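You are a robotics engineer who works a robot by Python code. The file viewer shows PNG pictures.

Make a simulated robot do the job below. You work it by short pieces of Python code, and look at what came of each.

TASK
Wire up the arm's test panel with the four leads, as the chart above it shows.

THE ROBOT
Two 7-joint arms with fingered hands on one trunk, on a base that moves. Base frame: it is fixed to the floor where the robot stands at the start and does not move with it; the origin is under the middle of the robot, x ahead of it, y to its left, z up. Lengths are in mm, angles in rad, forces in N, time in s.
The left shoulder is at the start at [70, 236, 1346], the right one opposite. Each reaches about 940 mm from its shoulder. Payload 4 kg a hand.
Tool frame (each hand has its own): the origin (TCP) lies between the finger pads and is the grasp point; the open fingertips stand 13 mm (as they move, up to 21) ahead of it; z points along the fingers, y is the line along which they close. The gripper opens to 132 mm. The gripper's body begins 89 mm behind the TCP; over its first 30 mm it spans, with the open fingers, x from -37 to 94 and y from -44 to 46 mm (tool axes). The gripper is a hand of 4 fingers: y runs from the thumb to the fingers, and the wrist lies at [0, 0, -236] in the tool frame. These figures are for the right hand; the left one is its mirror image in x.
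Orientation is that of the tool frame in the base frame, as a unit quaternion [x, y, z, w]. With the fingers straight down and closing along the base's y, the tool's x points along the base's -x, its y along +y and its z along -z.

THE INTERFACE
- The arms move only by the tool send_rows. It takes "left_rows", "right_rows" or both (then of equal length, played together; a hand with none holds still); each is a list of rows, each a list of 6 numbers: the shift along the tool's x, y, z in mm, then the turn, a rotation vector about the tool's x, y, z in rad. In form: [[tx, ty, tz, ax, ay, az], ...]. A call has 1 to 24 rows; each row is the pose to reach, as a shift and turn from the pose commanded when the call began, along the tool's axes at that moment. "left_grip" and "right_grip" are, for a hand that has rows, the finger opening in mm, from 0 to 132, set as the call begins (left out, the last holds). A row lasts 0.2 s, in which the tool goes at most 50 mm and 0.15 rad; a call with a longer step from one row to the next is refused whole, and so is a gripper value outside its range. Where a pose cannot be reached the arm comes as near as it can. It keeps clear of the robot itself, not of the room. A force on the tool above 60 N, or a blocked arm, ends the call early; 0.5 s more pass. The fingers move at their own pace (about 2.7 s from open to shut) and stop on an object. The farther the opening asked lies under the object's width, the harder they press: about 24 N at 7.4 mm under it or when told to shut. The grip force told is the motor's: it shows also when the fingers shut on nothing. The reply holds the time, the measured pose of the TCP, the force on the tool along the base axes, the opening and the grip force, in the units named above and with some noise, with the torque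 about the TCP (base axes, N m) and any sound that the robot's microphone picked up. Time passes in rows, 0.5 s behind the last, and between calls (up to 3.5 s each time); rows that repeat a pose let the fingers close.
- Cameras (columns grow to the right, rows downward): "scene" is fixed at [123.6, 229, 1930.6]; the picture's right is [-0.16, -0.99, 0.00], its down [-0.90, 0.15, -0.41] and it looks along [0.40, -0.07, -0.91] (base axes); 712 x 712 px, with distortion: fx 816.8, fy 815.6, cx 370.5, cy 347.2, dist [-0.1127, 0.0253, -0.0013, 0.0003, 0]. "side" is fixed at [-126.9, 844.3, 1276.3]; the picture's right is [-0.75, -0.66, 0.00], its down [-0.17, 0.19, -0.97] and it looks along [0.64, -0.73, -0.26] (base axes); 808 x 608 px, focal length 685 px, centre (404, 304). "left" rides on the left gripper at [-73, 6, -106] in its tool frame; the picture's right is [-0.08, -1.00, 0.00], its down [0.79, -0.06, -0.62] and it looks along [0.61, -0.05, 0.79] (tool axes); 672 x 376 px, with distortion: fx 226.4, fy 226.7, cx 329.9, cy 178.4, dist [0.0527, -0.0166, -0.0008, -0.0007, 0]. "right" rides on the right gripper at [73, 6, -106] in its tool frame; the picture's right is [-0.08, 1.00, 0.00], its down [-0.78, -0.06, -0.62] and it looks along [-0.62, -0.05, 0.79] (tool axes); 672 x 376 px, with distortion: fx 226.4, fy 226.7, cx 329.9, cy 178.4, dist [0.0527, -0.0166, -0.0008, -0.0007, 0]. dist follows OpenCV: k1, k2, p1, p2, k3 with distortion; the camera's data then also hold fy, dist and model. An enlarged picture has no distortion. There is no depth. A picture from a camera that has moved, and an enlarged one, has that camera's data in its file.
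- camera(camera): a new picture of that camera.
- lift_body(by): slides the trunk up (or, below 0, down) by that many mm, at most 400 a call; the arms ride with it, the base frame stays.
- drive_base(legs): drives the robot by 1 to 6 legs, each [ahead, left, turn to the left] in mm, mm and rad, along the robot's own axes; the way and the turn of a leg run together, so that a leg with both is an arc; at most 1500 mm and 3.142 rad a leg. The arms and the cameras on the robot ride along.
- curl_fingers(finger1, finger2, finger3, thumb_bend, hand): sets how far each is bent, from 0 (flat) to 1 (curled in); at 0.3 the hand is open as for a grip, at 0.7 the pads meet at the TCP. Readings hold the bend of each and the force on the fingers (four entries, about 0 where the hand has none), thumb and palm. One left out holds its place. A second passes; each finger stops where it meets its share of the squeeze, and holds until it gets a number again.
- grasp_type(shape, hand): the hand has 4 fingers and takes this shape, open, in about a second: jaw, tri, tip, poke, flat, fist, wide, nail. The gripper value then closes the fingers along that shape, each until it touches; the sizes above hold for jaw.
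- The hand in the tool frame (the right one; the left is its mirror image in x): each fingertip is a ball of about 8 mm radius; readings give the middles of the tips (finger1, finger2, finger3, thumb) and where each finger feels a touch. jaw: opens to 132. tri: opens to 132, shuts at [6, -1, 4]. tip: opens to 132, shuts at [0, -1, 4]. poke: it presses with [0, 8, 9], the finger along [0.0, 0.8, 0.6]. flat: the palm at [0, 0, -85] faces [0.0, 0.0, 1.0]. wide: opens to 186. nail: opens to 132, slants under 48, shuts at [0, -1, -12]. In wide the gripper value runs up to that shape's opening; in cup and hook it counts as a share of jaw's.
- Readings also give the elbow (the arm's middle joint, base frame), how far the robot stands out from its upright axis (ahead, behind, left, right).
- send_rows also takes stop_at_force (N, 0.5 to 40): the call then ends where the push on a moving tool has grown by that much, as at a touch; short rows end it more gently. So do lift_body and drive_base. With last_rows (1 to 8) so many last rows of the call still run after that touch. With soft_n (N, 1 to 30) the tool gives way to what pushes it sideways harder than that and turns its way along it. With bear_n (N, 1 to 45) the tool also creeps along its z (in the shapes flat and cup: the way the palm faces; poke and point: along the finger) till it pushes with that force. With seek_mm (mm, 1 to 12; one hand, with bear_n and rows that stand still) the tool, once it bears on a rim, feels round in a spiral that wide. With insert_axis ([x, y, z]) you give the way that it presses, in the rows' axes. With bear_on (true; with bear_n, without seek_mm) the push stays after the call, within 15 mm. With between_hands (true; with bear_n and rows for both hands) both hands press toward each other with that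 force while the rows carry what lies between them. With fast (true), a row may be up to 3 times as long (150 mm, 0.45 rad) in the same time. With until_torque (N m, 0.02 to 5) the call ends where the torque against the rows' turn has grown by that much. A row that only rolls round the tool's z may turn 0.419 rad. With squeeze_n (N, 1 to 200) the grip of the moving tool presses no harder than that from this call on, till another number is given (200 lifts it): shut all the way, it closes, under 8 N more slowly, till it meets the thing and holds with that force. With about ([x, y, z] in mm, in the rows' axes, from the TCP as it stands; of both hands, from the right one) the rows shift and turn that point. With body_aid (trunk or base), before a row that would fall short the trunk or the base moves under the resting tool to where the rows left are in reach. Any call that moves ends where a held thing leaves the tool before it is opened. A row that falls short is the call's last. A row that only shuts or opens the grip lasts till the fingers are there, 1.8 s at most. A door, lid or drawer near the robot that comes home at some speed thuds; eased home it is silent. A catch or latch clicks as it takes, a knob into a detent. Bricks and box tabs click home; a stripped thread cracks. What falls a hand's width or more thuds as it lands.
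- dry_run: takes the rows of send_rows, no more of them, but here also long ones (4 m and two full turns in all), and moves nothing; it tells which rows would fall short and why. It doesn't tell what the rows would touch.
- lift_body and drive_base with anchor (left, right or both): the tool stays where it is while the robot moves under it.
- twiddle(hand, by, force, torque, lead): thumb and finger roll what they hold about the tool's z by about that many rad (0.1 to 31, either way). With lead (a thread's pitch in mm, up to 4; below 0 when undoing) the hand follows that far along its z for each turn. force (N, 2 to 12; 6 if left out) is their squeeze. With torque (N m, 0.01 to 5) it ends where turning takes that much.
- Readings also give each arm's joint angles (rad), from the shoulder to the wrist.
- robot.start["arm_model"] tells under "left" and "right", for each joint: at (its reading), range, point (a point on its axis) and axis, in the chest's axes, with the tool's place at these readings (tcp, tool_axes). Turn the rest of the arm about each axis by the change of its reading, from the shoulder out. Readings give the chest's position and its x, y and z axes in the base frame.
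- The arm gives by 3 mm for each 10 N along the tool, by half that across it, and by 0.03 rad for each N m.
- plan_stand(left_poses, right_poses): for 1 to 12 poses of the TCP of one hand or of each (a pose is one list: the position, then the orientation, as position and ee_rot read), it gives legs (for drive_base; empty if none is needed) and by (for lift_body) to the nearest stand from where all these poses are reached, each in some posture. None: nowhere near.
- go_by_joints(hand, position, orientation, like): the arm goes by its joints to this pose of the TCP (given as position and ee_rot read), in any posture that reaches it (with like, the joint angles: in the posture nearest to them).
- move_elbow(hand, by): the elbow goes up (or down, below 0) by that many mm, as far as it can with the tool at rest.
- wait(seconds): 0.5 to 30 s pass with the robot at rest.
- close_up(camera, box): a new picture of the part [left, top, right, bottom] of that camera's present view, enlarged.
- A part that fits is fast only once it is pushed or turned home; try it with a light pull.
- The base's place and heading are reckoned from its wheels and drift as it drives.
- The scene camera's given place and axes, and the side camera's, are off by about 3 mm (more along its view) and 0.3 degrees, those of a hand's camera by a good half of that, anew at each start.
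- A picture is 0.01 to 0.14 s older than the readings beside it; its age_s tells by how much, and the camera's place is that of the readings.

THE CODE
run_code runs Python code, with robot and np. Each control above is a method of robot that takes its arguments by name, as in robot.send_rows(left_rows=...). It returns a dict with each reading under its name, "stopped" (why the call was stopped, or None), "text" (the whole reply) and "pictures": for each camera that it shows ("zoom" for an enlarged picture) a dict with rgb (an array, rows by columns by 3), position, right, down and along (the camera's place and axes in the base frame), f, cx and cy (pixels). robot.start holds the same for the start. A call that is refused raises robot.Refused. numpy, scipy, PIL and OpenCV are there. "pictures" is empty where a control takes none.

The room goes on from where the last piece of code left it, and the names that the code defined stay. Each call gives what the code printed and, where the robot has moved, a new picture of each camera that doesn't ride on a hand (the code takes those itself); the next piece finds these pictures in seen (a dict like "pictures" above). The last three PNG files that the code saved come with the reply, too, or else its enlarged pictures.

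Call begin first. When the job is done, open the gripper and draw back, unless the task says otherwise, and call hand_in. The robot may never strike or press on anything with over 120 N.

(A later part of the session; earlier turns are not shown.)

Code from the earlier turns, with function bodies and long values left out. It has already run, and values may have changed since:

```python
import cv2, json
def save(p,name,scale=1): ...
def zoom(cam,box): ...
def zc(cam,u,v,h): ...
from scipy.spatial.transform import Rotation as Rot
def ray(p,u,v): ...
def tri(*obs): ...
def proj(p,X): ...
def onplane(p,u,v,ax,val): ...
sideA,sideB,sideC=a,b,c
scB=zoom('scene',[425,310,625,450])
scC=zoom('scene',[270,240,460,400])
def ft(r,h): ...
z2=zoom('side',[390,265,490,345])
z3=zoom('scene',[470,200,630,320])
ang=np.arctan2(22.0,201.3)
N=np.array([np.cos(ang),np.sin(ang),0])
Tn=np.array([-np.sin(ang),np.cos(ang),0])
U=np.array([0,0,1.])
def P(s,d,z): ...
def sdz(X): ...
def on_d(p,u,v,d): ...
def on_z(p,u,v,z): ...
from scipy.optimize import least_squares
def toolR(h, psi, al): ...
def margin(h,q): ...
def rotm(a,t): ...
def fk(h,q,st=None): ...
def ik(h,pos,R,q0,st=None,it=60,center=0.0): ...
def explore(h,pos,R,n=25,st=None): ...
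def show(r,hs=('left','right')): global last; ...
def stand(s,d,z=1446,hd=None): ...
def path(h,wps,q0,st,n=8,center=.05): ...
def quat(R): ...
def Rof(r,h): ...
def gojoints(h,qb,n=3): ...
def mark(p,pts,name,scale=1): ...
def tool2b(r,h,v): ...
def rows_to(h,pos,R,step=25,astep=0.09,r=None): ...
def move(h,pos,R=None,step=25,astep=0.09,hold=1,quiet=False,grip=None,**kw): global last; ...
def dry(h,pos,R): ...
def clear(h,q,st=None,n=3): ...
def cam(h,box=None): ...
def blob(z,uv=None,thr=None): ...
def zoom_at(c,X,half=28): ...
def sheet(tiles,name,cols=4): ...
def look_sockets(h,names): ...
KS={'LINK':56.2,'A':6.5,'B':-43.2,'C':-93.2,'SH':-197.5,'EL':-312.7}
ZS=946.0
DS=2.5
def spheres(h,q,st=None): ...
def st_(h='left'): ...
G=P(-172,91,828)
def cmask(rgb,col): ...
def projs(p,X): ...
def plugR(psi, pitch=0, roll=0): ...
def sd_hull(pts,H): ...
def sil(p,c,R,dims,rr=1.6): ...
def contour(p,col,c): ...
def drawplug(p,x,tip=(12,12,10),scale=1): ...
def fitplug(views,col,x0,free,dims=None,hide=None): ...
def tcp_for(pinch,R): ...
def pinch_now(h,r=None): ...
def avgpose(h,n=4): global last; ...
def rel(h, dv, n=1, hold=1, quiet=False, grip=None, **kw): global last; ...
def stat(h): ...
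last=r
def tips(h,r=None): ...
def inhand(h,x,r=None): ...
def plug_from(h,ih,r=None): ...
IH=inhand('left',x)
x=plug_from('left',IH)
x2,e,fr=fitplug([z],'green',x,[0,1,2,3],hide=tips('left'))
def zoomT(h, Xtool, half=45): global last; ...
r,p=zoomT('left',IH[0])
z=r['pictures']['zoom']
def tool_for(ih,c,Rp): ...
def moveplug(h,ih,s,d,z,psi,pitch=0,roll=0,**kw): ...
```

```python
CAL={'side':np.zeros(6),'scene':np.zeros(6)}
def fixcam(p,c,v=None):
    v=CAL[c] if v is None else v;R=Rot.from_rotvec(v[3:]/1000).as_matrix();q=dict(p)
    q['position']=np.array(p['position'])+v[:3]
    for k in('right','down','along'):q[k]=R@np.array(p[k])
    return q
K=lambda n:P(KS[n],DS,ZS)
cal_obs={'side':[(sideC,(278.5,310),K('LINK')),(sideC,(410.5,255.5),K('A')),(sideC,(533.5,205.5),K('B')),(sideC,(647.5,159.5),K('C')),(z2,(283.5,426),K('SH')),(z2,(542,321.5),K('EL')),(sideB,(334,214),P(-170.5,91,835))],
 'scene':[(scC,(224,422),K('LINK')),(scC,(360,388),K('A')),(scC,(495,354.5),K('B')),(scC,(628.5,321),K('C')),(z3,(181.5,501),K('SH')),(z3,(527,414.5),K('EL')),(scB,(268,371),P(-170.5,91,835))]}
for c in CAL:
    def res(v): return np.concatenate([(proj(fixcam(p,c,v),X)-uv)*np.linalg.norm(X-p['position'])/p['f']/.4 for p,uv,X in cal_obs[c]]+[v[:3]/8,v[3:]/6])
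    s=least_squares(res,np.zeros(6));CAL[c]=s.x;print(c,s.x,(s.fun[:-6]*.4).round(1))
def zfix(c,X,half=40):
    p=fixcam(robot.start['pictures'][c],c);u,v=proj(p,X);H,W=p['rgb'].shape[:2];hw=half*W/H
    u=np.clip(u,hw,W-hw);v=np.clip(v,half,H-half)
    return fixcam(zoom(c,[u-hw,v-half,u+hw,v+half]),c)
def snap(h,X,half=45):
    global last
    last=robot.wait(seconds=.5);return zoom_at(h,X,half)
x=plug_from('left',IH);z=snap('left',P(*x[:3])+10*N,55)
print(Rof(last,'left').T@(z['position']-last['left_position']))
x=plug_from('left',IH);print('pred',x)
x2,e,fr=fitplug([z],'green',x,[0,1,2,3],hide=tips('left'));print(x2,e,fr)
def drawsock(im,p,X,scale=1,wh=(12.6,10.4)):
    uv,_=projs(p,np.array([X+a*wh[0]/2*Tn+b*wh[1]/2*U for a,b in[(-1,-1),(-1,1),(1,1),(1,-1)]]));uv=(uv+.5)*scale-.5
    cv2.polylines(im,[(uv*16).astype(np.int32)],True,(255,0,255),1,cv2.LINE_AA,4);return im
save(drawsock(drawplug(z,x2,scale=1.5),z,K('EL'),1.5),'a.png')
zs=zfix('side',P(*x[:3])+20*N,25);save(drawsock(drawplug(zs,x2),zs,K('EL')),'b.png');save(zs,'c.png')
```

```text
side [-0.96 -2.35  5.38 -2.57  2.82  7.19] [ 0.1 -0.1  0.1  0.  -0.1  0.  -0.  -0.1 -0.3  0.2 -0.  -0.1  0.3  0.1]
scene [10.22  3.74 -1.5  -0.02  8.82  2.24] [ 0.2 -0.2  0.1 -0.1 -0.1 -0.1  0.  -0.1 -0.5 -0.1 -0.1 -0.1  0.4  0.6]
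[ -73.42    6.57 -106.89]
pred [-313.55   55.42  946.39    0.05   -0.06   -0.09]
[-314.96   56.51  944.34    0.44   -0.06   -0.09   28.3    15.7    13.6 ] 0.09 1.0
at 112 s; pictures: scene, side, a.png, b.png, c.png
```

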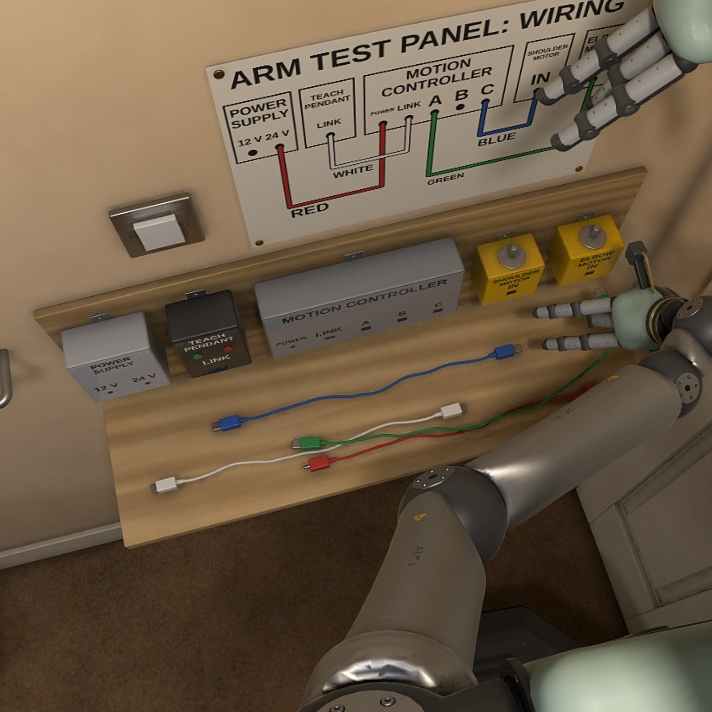

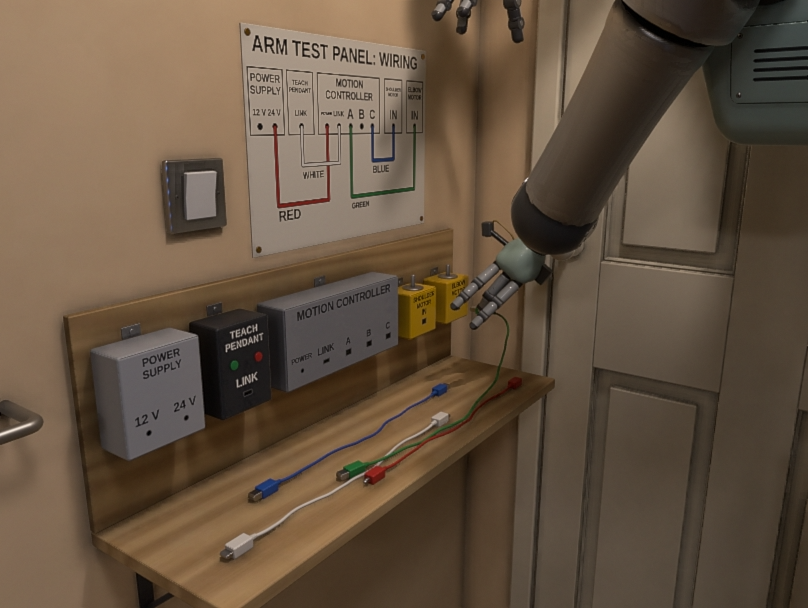

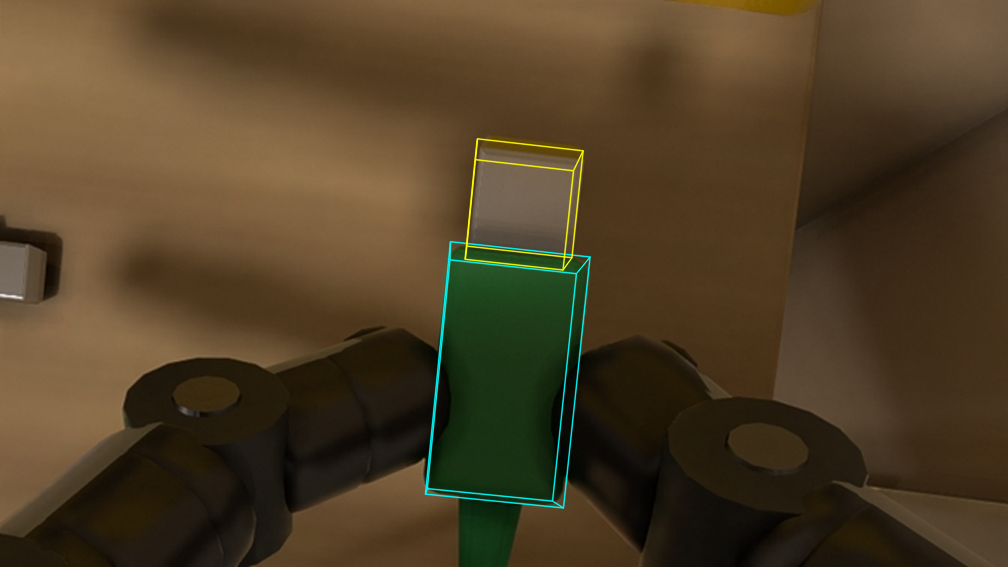

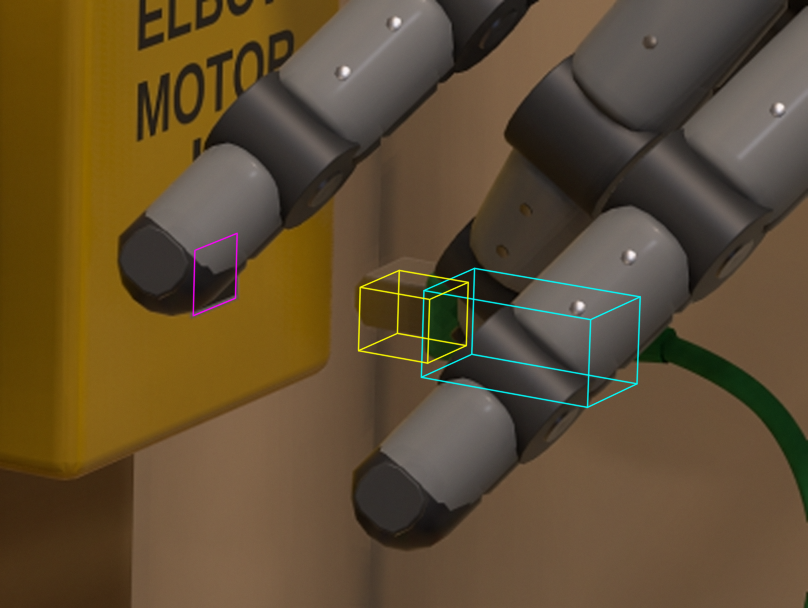

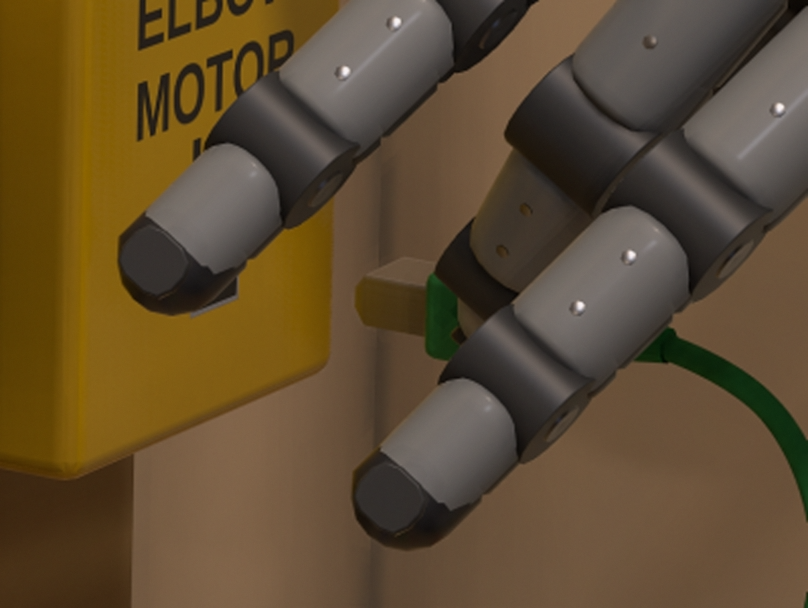

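```python
x2[2]=947.0;x2,e,fr=fitplug([z],'green',x2,[0,1,3],hide=tips('left'));print(x2)
IH=inhand('left',x2);print(IH[0])
moveplug('left',IH,-312.7,34,945.6,0,step=6,hold=3)
def check(h,col,sock,half=40,tip=(12,12,10),wh=(12.6,10.4),side=True):
    global IH
    x=plug_from(h,IH);z=snap(h,P(*x[:3])+14*N,half);x=plug_from(h,IH)
    x2,e,fr=fitplug([z],col,x,[0,1,3],hide=tips(h));print('pred',x,'\nfit ',x2[:6],e,fr)
    save(drawsock(drawplug(z,x2,tip,scale=1.5),z,sock,1.5,wh),'a.png');save(z,'c.png',1.5)
    if side: zs=zfix('side',P(*x[:3])+14*N,25);save(np.vstack([drawsock(drawplug(zs,x2,tip),zs,sock,1,wh)[130:480],zs['rgb'][130:480]]),'b.png')
    return z,x2
z,x2=check('left','green',K('EL'),50)
```

```text
[-314.89   56.95  947.      0.66   -0.06   -0.09   28.3    15.7    13.6 ]
[-1.41 -0.71  8.99]
plug [-311.4   33.1  945.5    0.2   -0.1    0.1] q [0.641, -0.222, -1.241, 1.068, 0.298, -1.363, 2.648] [(24, 'spare', 'SH'), (49, 'neck', 'knob')] ff [0.0, 13.0, 0.0, 0.0, 12.9, 0.0]
pred [-311.29   33.12  945.4     0.22   -0.06    0.05] 
fit  [-312.73   33.28  945.4    -0.07   -0.06    0.05] 0.06 0.92
at 114 s; pictures: scene, side, a.png, c.png, b.png
```

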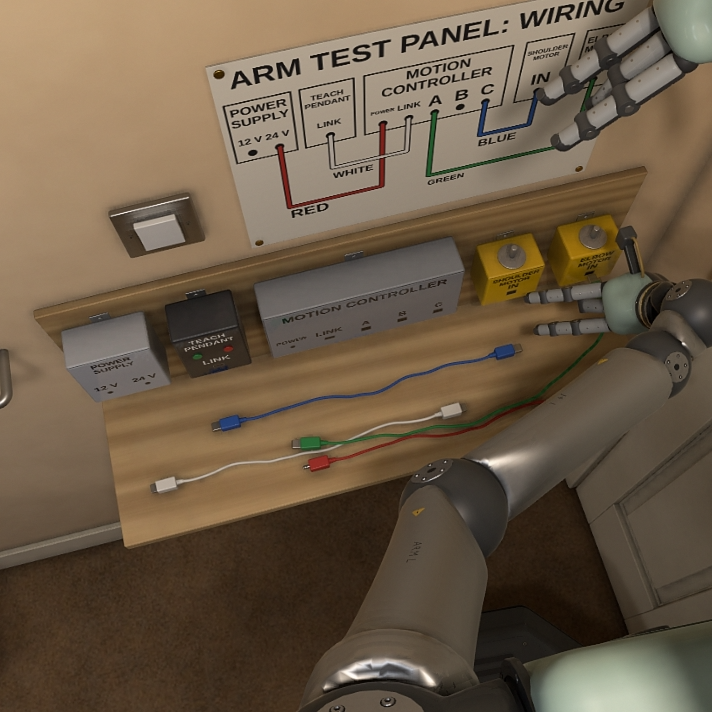

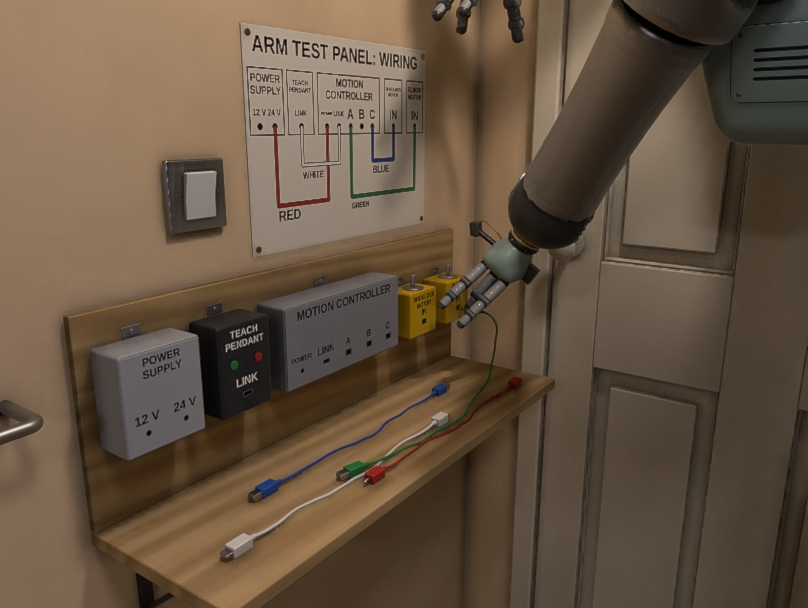

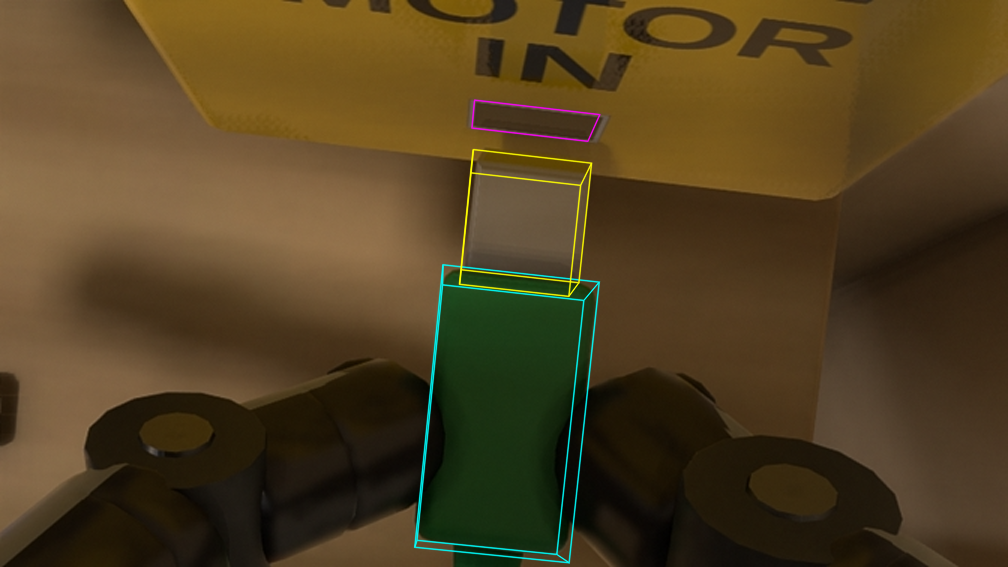

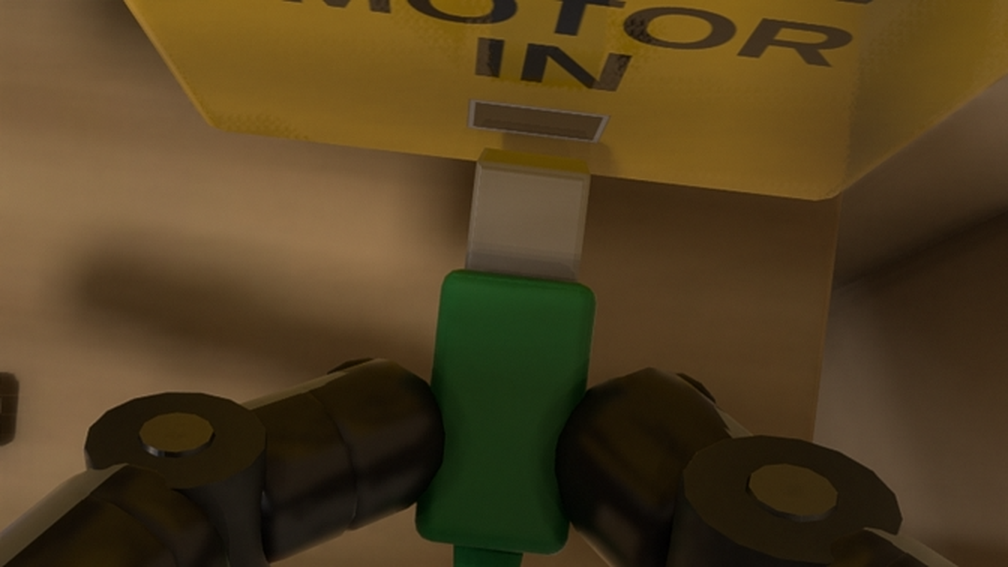

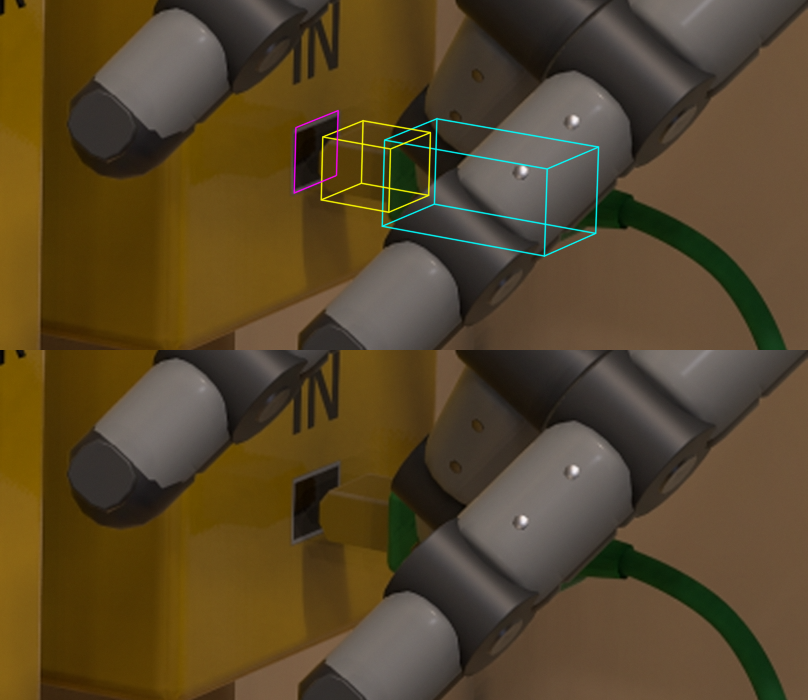

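```python
rel('left',(-0.2,0,0.5),n=1,hold=1)
r=rel('left',(0,-18,0),n=18,hold=0,stop_at_force=7);print(plug_from('left',IH))
z,x2=check('left','green',K('EL'),50)
```

```text
pinch [-311.8   36.9  948.5] F(s,d,z) [-0.1 -0.3 -0.4] w 105.0 g 13.0 ff [0.1, 13.1, 0.0, 0.0, 13.0, 0.0]  
   >> left_touch: [-, [-0.2, 7.5, 4.0], -, [0.9, -8.2, 2.3]]
pinch [-312.9   25.   950.1] F(s,d,z) [1.3 2.6 0.2] w 104.9 g 14.2 ff [0.1, 14.5, 0.0, 0.0, 13.7, 0.0] STOP stopped in row 17 (left hand): the force on the tool changed by as much as was asked; the 
   >> left_touch: [-, [0.0, 7.5, 4.1], -, [0.7, -8.1, 3.1]]
[-312.49   21.18  947.      0.22   -0.06    0.05]
pred [-312.51   21.18  947.      0.19   -0.06   -0.06] 
fit  [-311.86   21.78  947.      1.14   -0.06   -0.06] 0.12 0.84
at 119 s; pictures: scene, side, a.png, c.png, b.png
```

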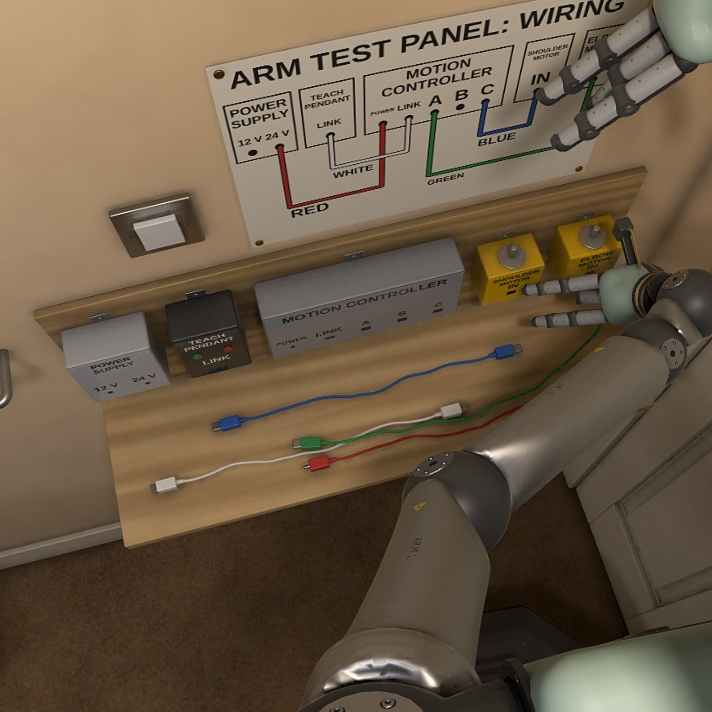

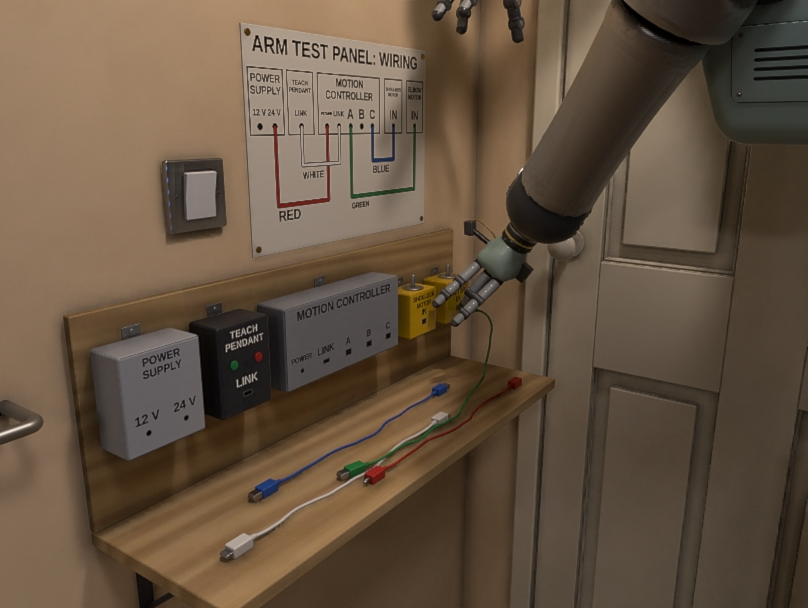

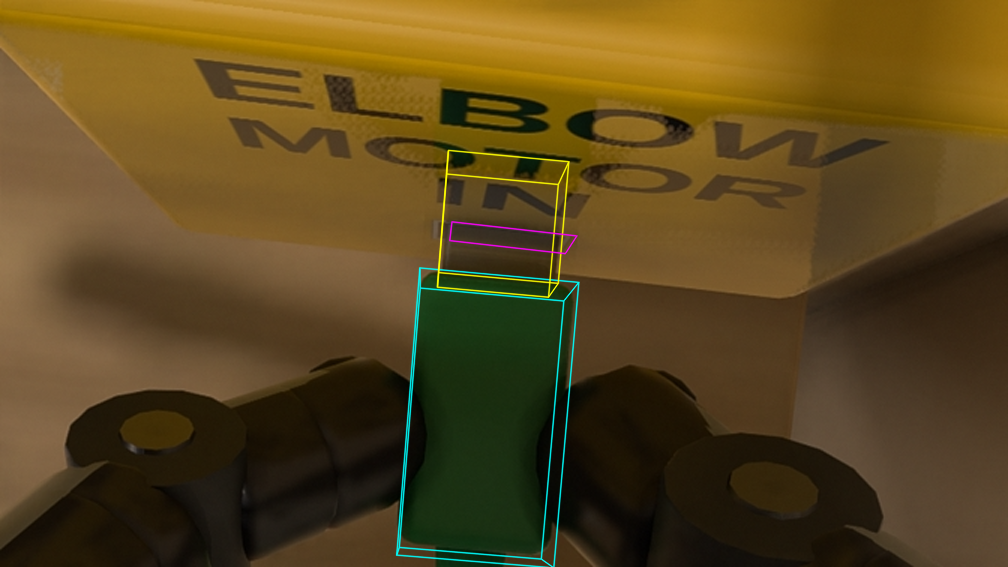

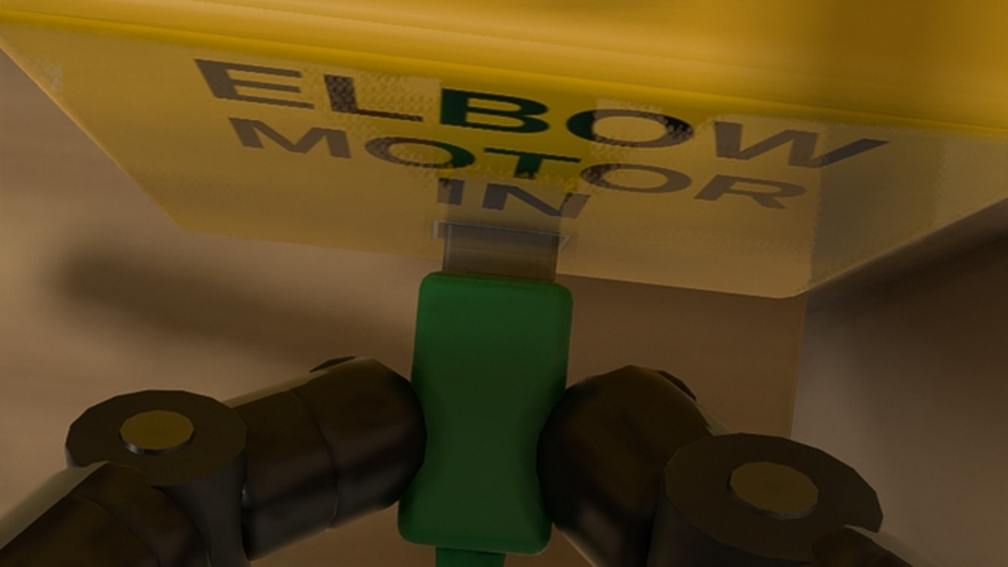

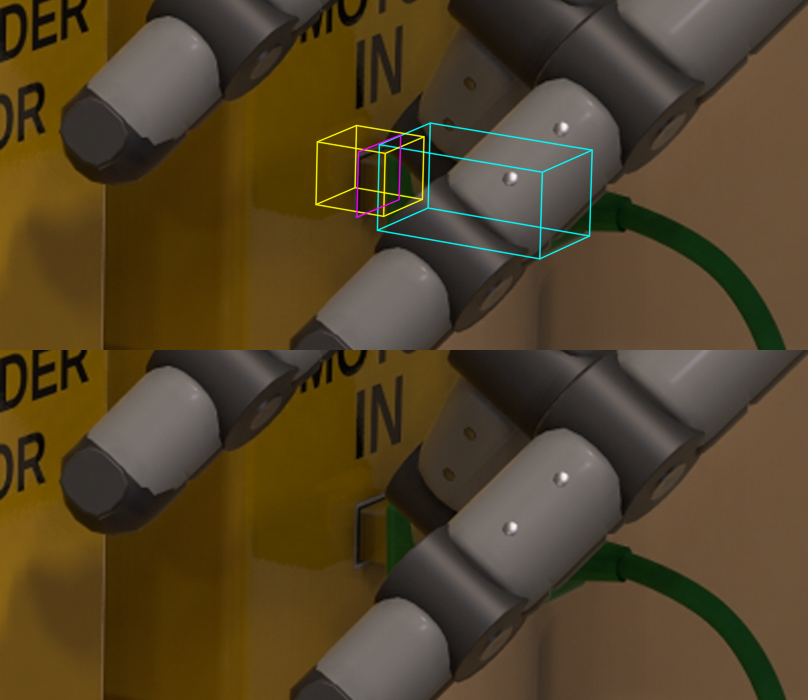

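```python
def Fsdz(h): F=np.array(last[h+'_wrist_force']);return np.array([F@Tn,-F@N,F[2]])
for i in range(9):
    r=rel('left',(0,-1,0),n=1,hold=2)
    if Fsdz('left')[1]>15 or r['stopped']:break
z,x2=check('left','green',K('EL'),50)
```

```text
pinch [-312.9   24.9  950.1] F(s,d,z) [ 1.1  3.9 -0.7] w 104.9 g 14.3 ff [0.1, 14.6, 0.0, 0.0, 13.8, 0.0]  
   >> left_touch: [-, [-0.5, 8.4, 3.2], -, [0.0, -7.9, 2.9]]
pinch [-312.9   24.5  950.3] F(s,d,z) [1.  5.9 1.2] w 104.9 g 14.5 ff [0.0, 14.7, 0.0, 0.0, 14.1, 0.0]  
   >> left_touch: [-, [0.2, 7.4, 4.4], -, [-0.4, -8.5, 2.9]]
pinch [-312.7   25.9  949.3] F(s,d,z) [0.8 8.  1.6] w 104.9 g 14.6 ff [0.1, 14.8, 0.0, 0.0, 14.2, 0.1]  
   >> left_touch: [-, [0.9, 8.3, 3.9], -, [0.0, -8.0, 3.0]]
pinch [-312.7   25.8  949.3] F(s,d,z) [1.1 8.4 1.3] w 104.9 g 13.9 ff [0.0, 15.1, 0.0, 0.0, 14.1, 0.0]  
   >> left_touch: [-, [0.6, 7.6, 4.1], -, [0.5, -8.3, 3.2]]
pinch [-312.4   23.3  948.8] F(s,d,z) [ 1.  10.2  1.8] w 104.8 g 15.0 ff [0.1, 15.3, 0.0, 0.0, 14.1, 0.1]  
   >> left_touch: [-, [-0.3, 7.9, 4.3], -, [-0.7, -8.6, 3.2]]
pinch [-312.6   23.1  948.4] F(s,d,z) [ 0.7 10.2  1.7] w 104.7 g 14.6 ff [0.1, 15.6, 0.1, 0.0, 14.1, 0.1]  
   >> left_touch: [-, [-0.3, 8.8, 3.7], -, [0.3, -7.8, 2.7]]
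pinch [-313.4   24.5  949.7] F(s,d,z) [ 0.4 12.7  1.5] w 104.7 g 15.5 ff [0.0, 15.8, 0.0, 0.0, 14.6, 0.0]  
   >> left_touch: [-, [0.1, 8.8, 4.0], -, [-0.5, -7.6, 3.3]]
pinch [-311.2   20.3  949.5] F(s,d,z) [0.5 9.1 1.1] w 104.7 g 15.1 ff [0.0, 15.2, 0.0, 0.0, 14.8, 0.0]  
   >> left_touch: [-, [-0.1, 7.7, 3.9], -, [-0.3, -8.1, 3.0]]
   >> heard: snap
pinch [-312.7   19.4  948.9] F(s,d,z) [1.9 9.1 1.7] w 104.7 g 14.8 ff [0.1, 15.4, 0.0, 0.0, 14.6, 0.0]  
   >> left_touch: [-, [0.3, 8.3, 4.3], -, [0.6, -8.4, 2.9]]
pred [-312.21   15.53  945.78    0.29   -0.21   -0.09] 
fit  [-313.28   16.62  945.78    1.15   -0.21   -0.09] 0.08 0.91
at 126 s; pictures: scene, side, a.png, c.png, b.png
```

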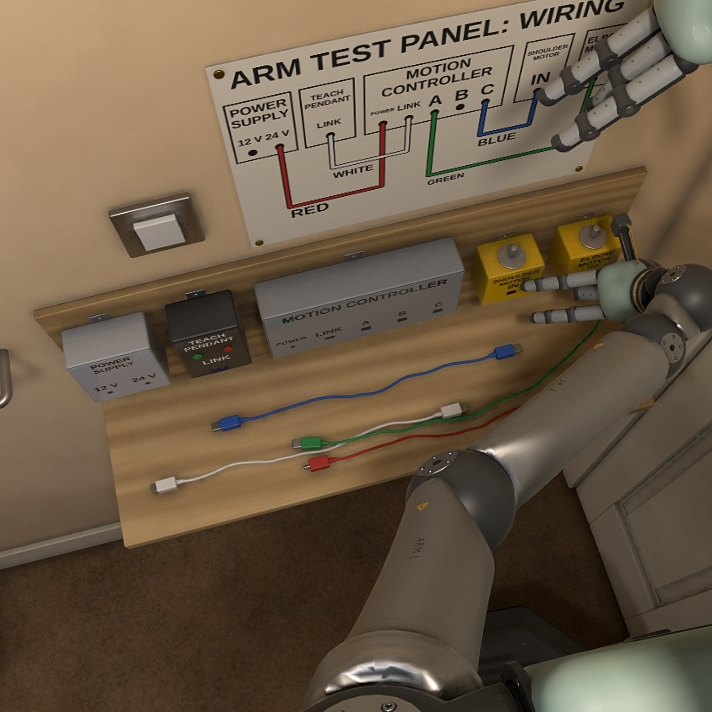

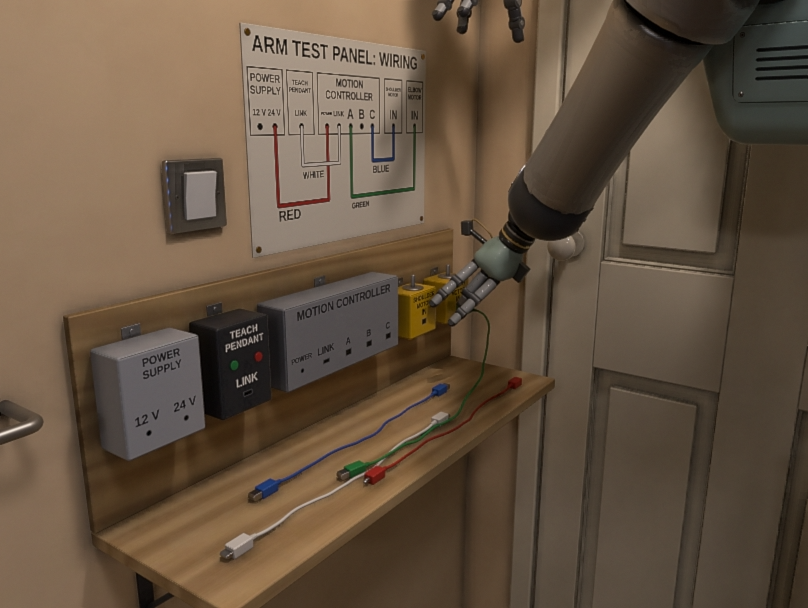

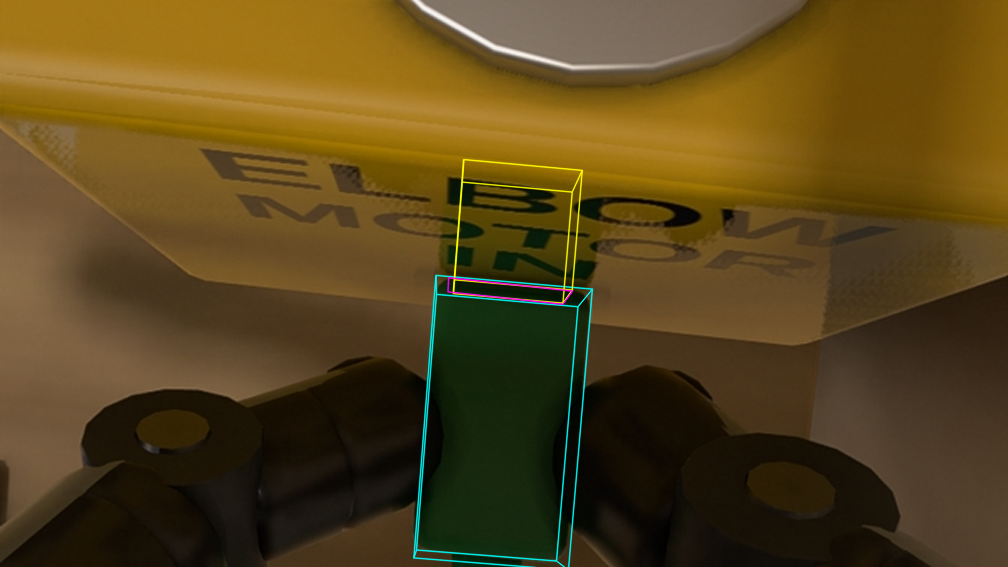

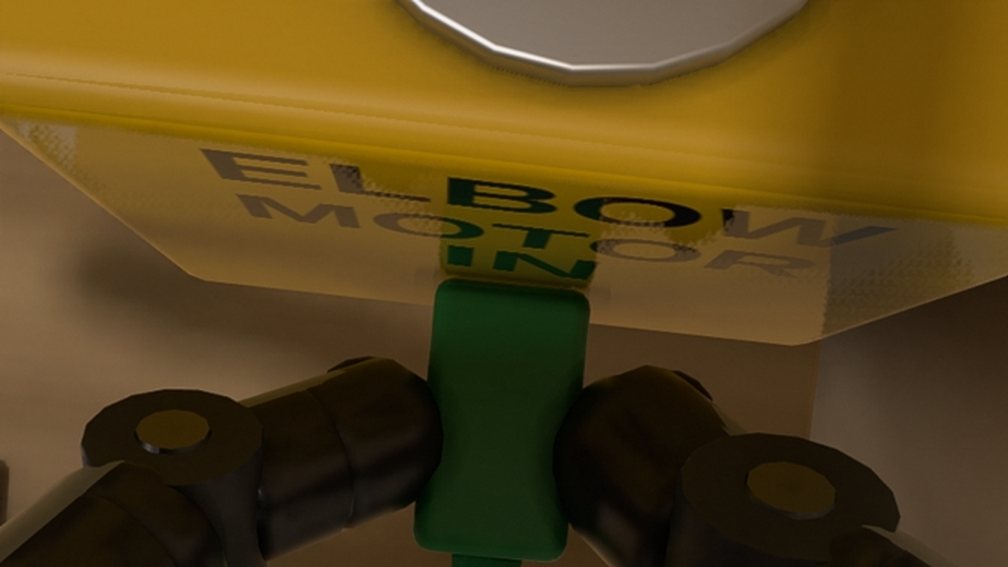

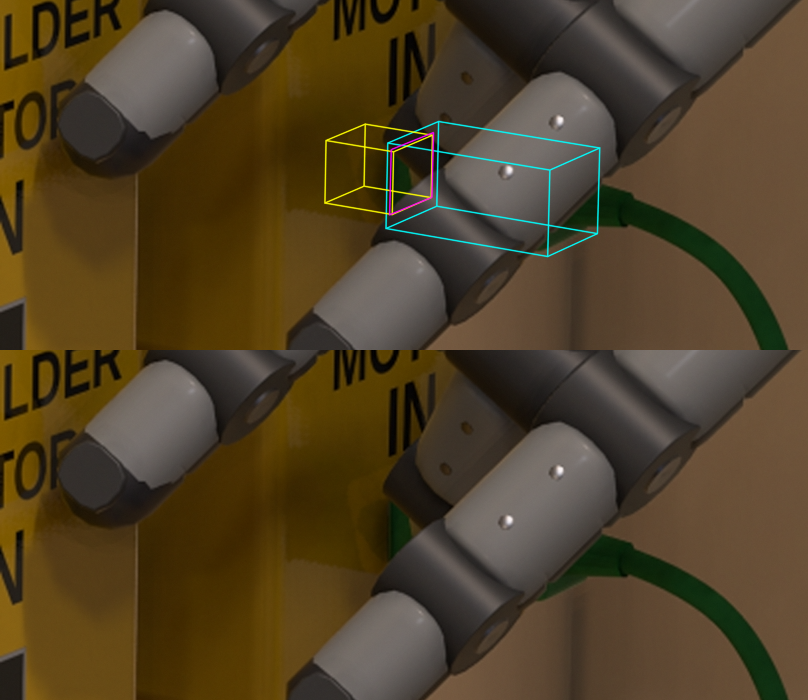

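```python
def pulltest(h,f=-2.5):
    for i in range(12):
        F=Fsdz(h)[1]
        if F<f:break
        rel(h,(0,2 if F>4 else .8,0),n=1,hold=3)
    rel(h,(0,-1.2,0),n=1,hold=3)
rel('left',(0,-1,0),n=1,hold=3)
pulltest('left')
r=robot.curl_fingers(finger2=.62,thumb_bend=.61,hand='left');last=r;stat('left');ft(r,'left')
```

```text
pinch [-312.5   19.2  949.2] F(s,d,z) [ 0.1 10.  -0.1] w 104.7 g 15.2 ff [0.1, 15.2, 0.1, 0.0, 14.5, 0.0]  
   >> left_touch: [-, [0.1, 7.7, 3.4], -, [0.0, -7.5, 2.7]]
pinch [-312.5   19.4  948.9] F(s,d,z) [0.8 6.6 1.1] w 104.7 g 14.9 ff [0.1, 15.0, 0.0, 0.0, 14.5, 0.0]  
   >> left_touch: [-, [-0.3, 7.6, 3.4], -, [0.2, -8.3, 3.4]]
pinch [-312.5   19.7  948.7] F(s,d,z) [0.3 4.9 2.7] w 104.7 g 14.9 ff [0.1, 15.1, 0.1, 0.0, 14.2, 0.0]  
   >> left_touch: [-, [0.3, 8.3, 3.8], -, [-0.7, -8.0, 3.1]]
pinch [-312.2   21.7  949. ] F(s,d,z) [-0.6 -0.9  2.1] w 104.9 g 14.3 ff [0.0, 14.0, 0.0, 0.0, 14.4, 0.0]  
   >> left_touch: [-, [0.2, 7.7, 4.2], -, [-0.4, -8.1, 3.2]]
pinch [-312.1   21.9  948.9] F(s,d,z) [-1.1 -2.1  1. ] w 104.9 g 13.7 ff [0.0, 13.6, 0.1, 0.0, 14.5, 0.0]  
   >> left_touch: [-, [-0.5, 7.7, 4.5], -, [-0.1, -8.3, 3.3]]
pinch [-313.6   20.2  949.3] F(s,d,z) [ 0.2 -3.6  1. ] w 105.0 g 13.6 ff [0.0, 13.4, 0.1, 0.0, 14.0, 0.0]  
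   >> left_touch: [-, [0.7, 8.0, 3.7], -, [-0.1, -7.4, 2.8]]
pinch [-313.5   20.1  949.3] F(s,d,z) [-0.9 -2.   0.9] w 105.0 g 14.2 ff [0.1, 13.3, 0.0, 0.0, 14.3, 0.0]  
   >> left_touch: [-, [0.1, 7.9, 3.8], -, [-0.1, -7.8, 4.0]]
pinch [-311.4   21.8  947.8] F(s,d,z) [ 0.4 -0.  -0.2] w 116.3 g 0.1 ff [0.0, 0.0, 0.0, 0.0, 0.0, 0.0]  
fingers [[-23.2, 104.1, -12.9], [-0.2, 21.2, 5.5], [23.4, 97.3, -6.7], [0.2, -24.3, 2.5]] [0.0, 0.62, 0.06, 0.6] 116.3 [0.0, 0.0, 0.0, 0.0, 0.0, 0.0]
at 133 s; pictures: scene, side
```

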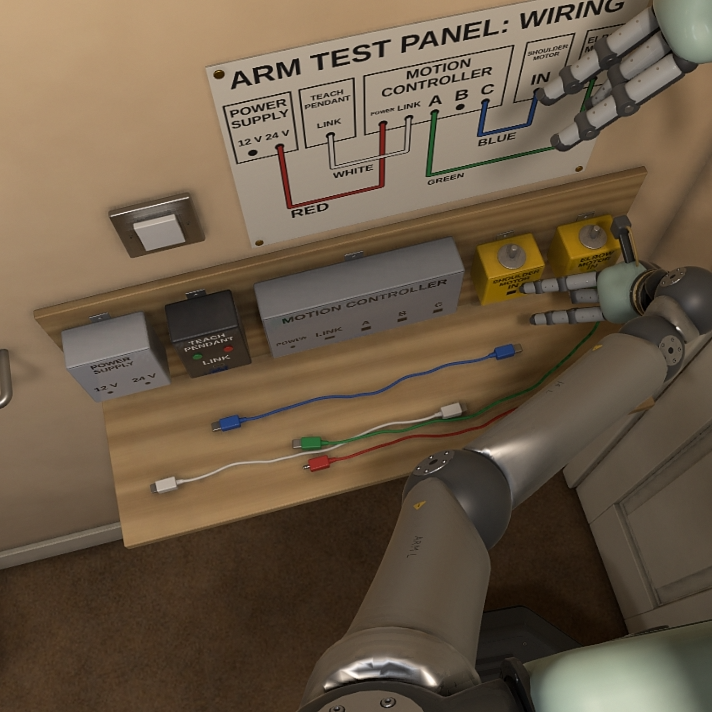

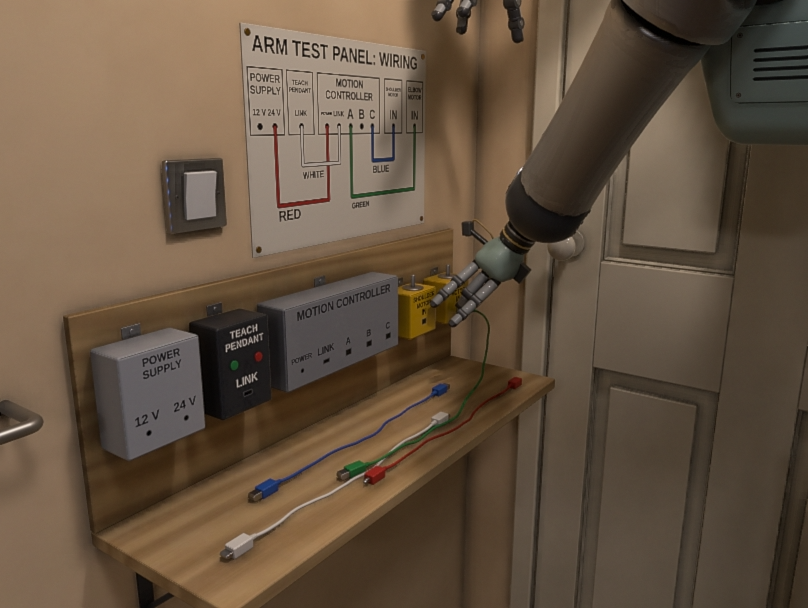

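```python
rel('left',(0,18,30),n=5,hold=1)
rel('left',(0,25,10),n=3,hold=2)
z=snap('left',K('EL')-20*N,60);save(z,'a.png',1.5)
move('left',P(-200,150,1000),toolR('left',-20,40));st_()
save(zoom('side',[380,260,560,440]),'b.png')
save(cam('left'),'c.png',1.5)
```

```text
pinch [-311.8   39.4  978.5] F(s,d,z) [ 0.6 -0.1 -0.1] w 116.3 g 0.1 ff [0.1, 0.0, 0.0, 0.0, 0.1, 0.0]  
pinch [-312.9   63.2  987.2] F(s,d,z) [-0.7 -0.5  0.2] w 116.3 g 0.1 ff [0.1, 0.0, 0.1, 0.1, 0.0, 0.1]  
left sdz [-197.3  150.2 1002. ] q [0.616, 0.367, -1.506, 1.965, 0.307, -1.438, 2.581] elbow [ 209.  307. 1173.] F [0.3, -0.7, -0.2] w 116.3 0.0
   err [2.7 0.2 2. ] [ 0.2 -0.2  0. ]
   clear [(98, 'spare', 'MC'), (174, 'cam', 'SH'), (182, 'palm', 'SH'), (214, 'neck', 'knob')]
at 138 s; pictures: scene, side, a.png, b.png, c.png
```

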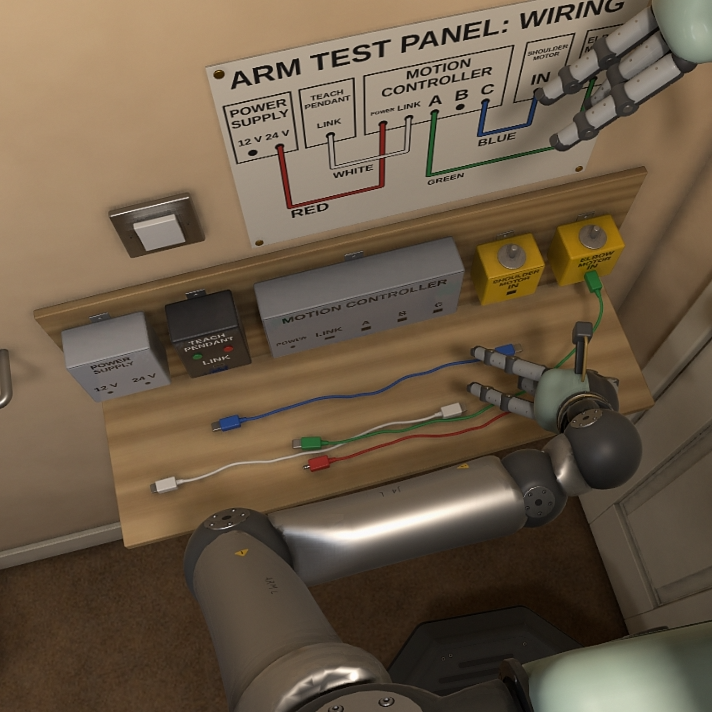

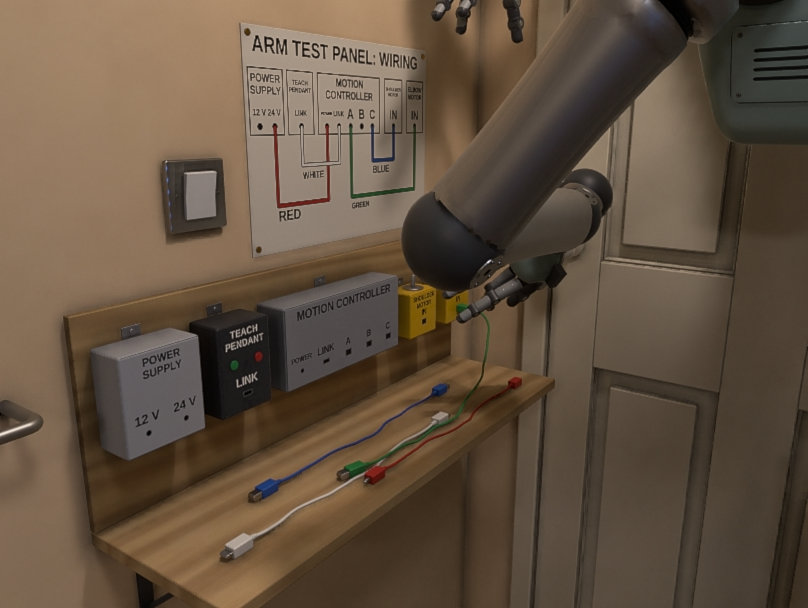

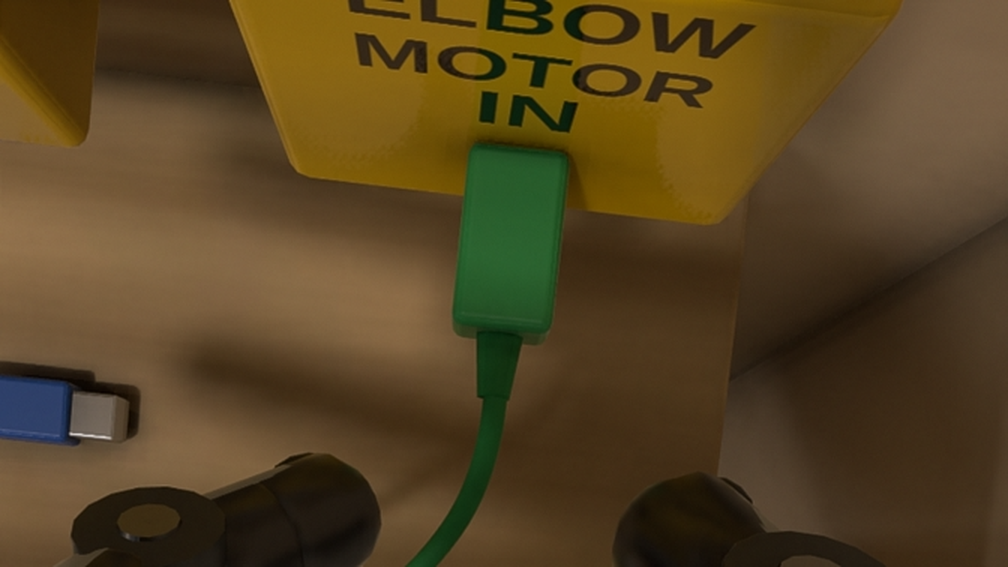

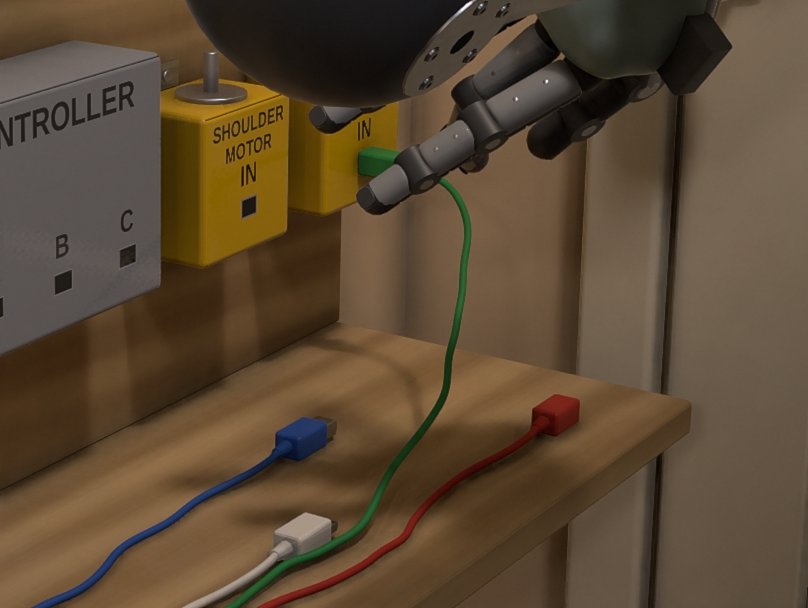

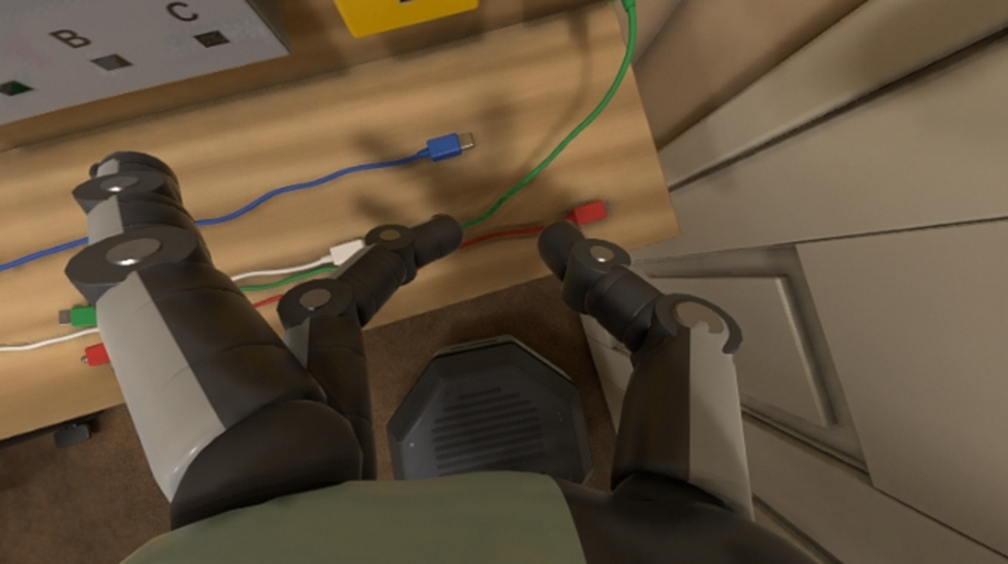

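```python
r=robot.curl_fingers(finger2=.35,thumb_bend=.0,hand='left');r=robot.wait(seconds=1.5);last=r;ft(r,'left')
Rn=toolR('left',-90,30)
move('left',P(-185,150,920),toolR('left',-60,30),quiet=True);st_()
move('left',P(-185,135,865),Rn,quiet=True);st_()
f2=np.array(last['left_fingertips'][1]);
move('left',P(-190,19,856)-Rn@f2,Rn,step=12,hold=2);st_()
print([sdz(tool2b(last,'left',f)) for f in last['left_fingertips']])
z=snap('left',P(-193,40,828),45);xb,e,fr=fitplug([z],'blue',[-193,40,828.3,-90,0,0],[0,1,3],hide=tips('left'));print(xb,e,fr)
save(drawplug(z,xb,scale=1.5),'a.png');save(cam('left'),'b.png',1.5)
```

```text
fingers [[-23.2, 104.1, -12.9], [-0.5, 66.0, 5.4], [23.0, 104.2, -14.1], [-0.1, -80.3, -1.0]] [0.0, 0.35, 0.0, 0.33] 170.5 [0.0, 0.0, 0.0, 0.1, 0.0, 0.1]
   clear [(48, 'spare', 'SH'), (123, 'cam', 'SH'), (133, 'palm', 'MC'), (143, 'neck', 'MC')]
   clear [(37, 'spare', 'shelf'), (84, 'fore', 'MC'), (84, 'wrist', 'MC'), (86, 'neck', 'MC')]
left sdz [-186.5   85.2  861.6] q [0.499, 0.12, -0.592, 1.087, -1.091, -0.679, 1.7] elbow [ 142.  322. 1155.] F [-0.4, 0.4, 0.6] w 185.3 0.1
   err [0.4 0.2 1.2] [ 0.1 -0.2  0. ]
   clear [(8, 'spare', 'SH'), (39, 'neck', 'MC'), (40, 'palm', 'MC'), (41, 'wrist', 'MC')]
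[array([-200.1 ,  -18.87,  884.67]), array([-189.55,   19.15,  857.37]), array([-159.45,  -19.03,  862.68]), array([-182.15,  180.19,  869.66])]
[-191.47   42.12  828.3   -89.02    0.      0.     28.3    15.7    13.6 ] 0.18 0.56
at 148 s; pictures: scene, side, a.png, b.png
```

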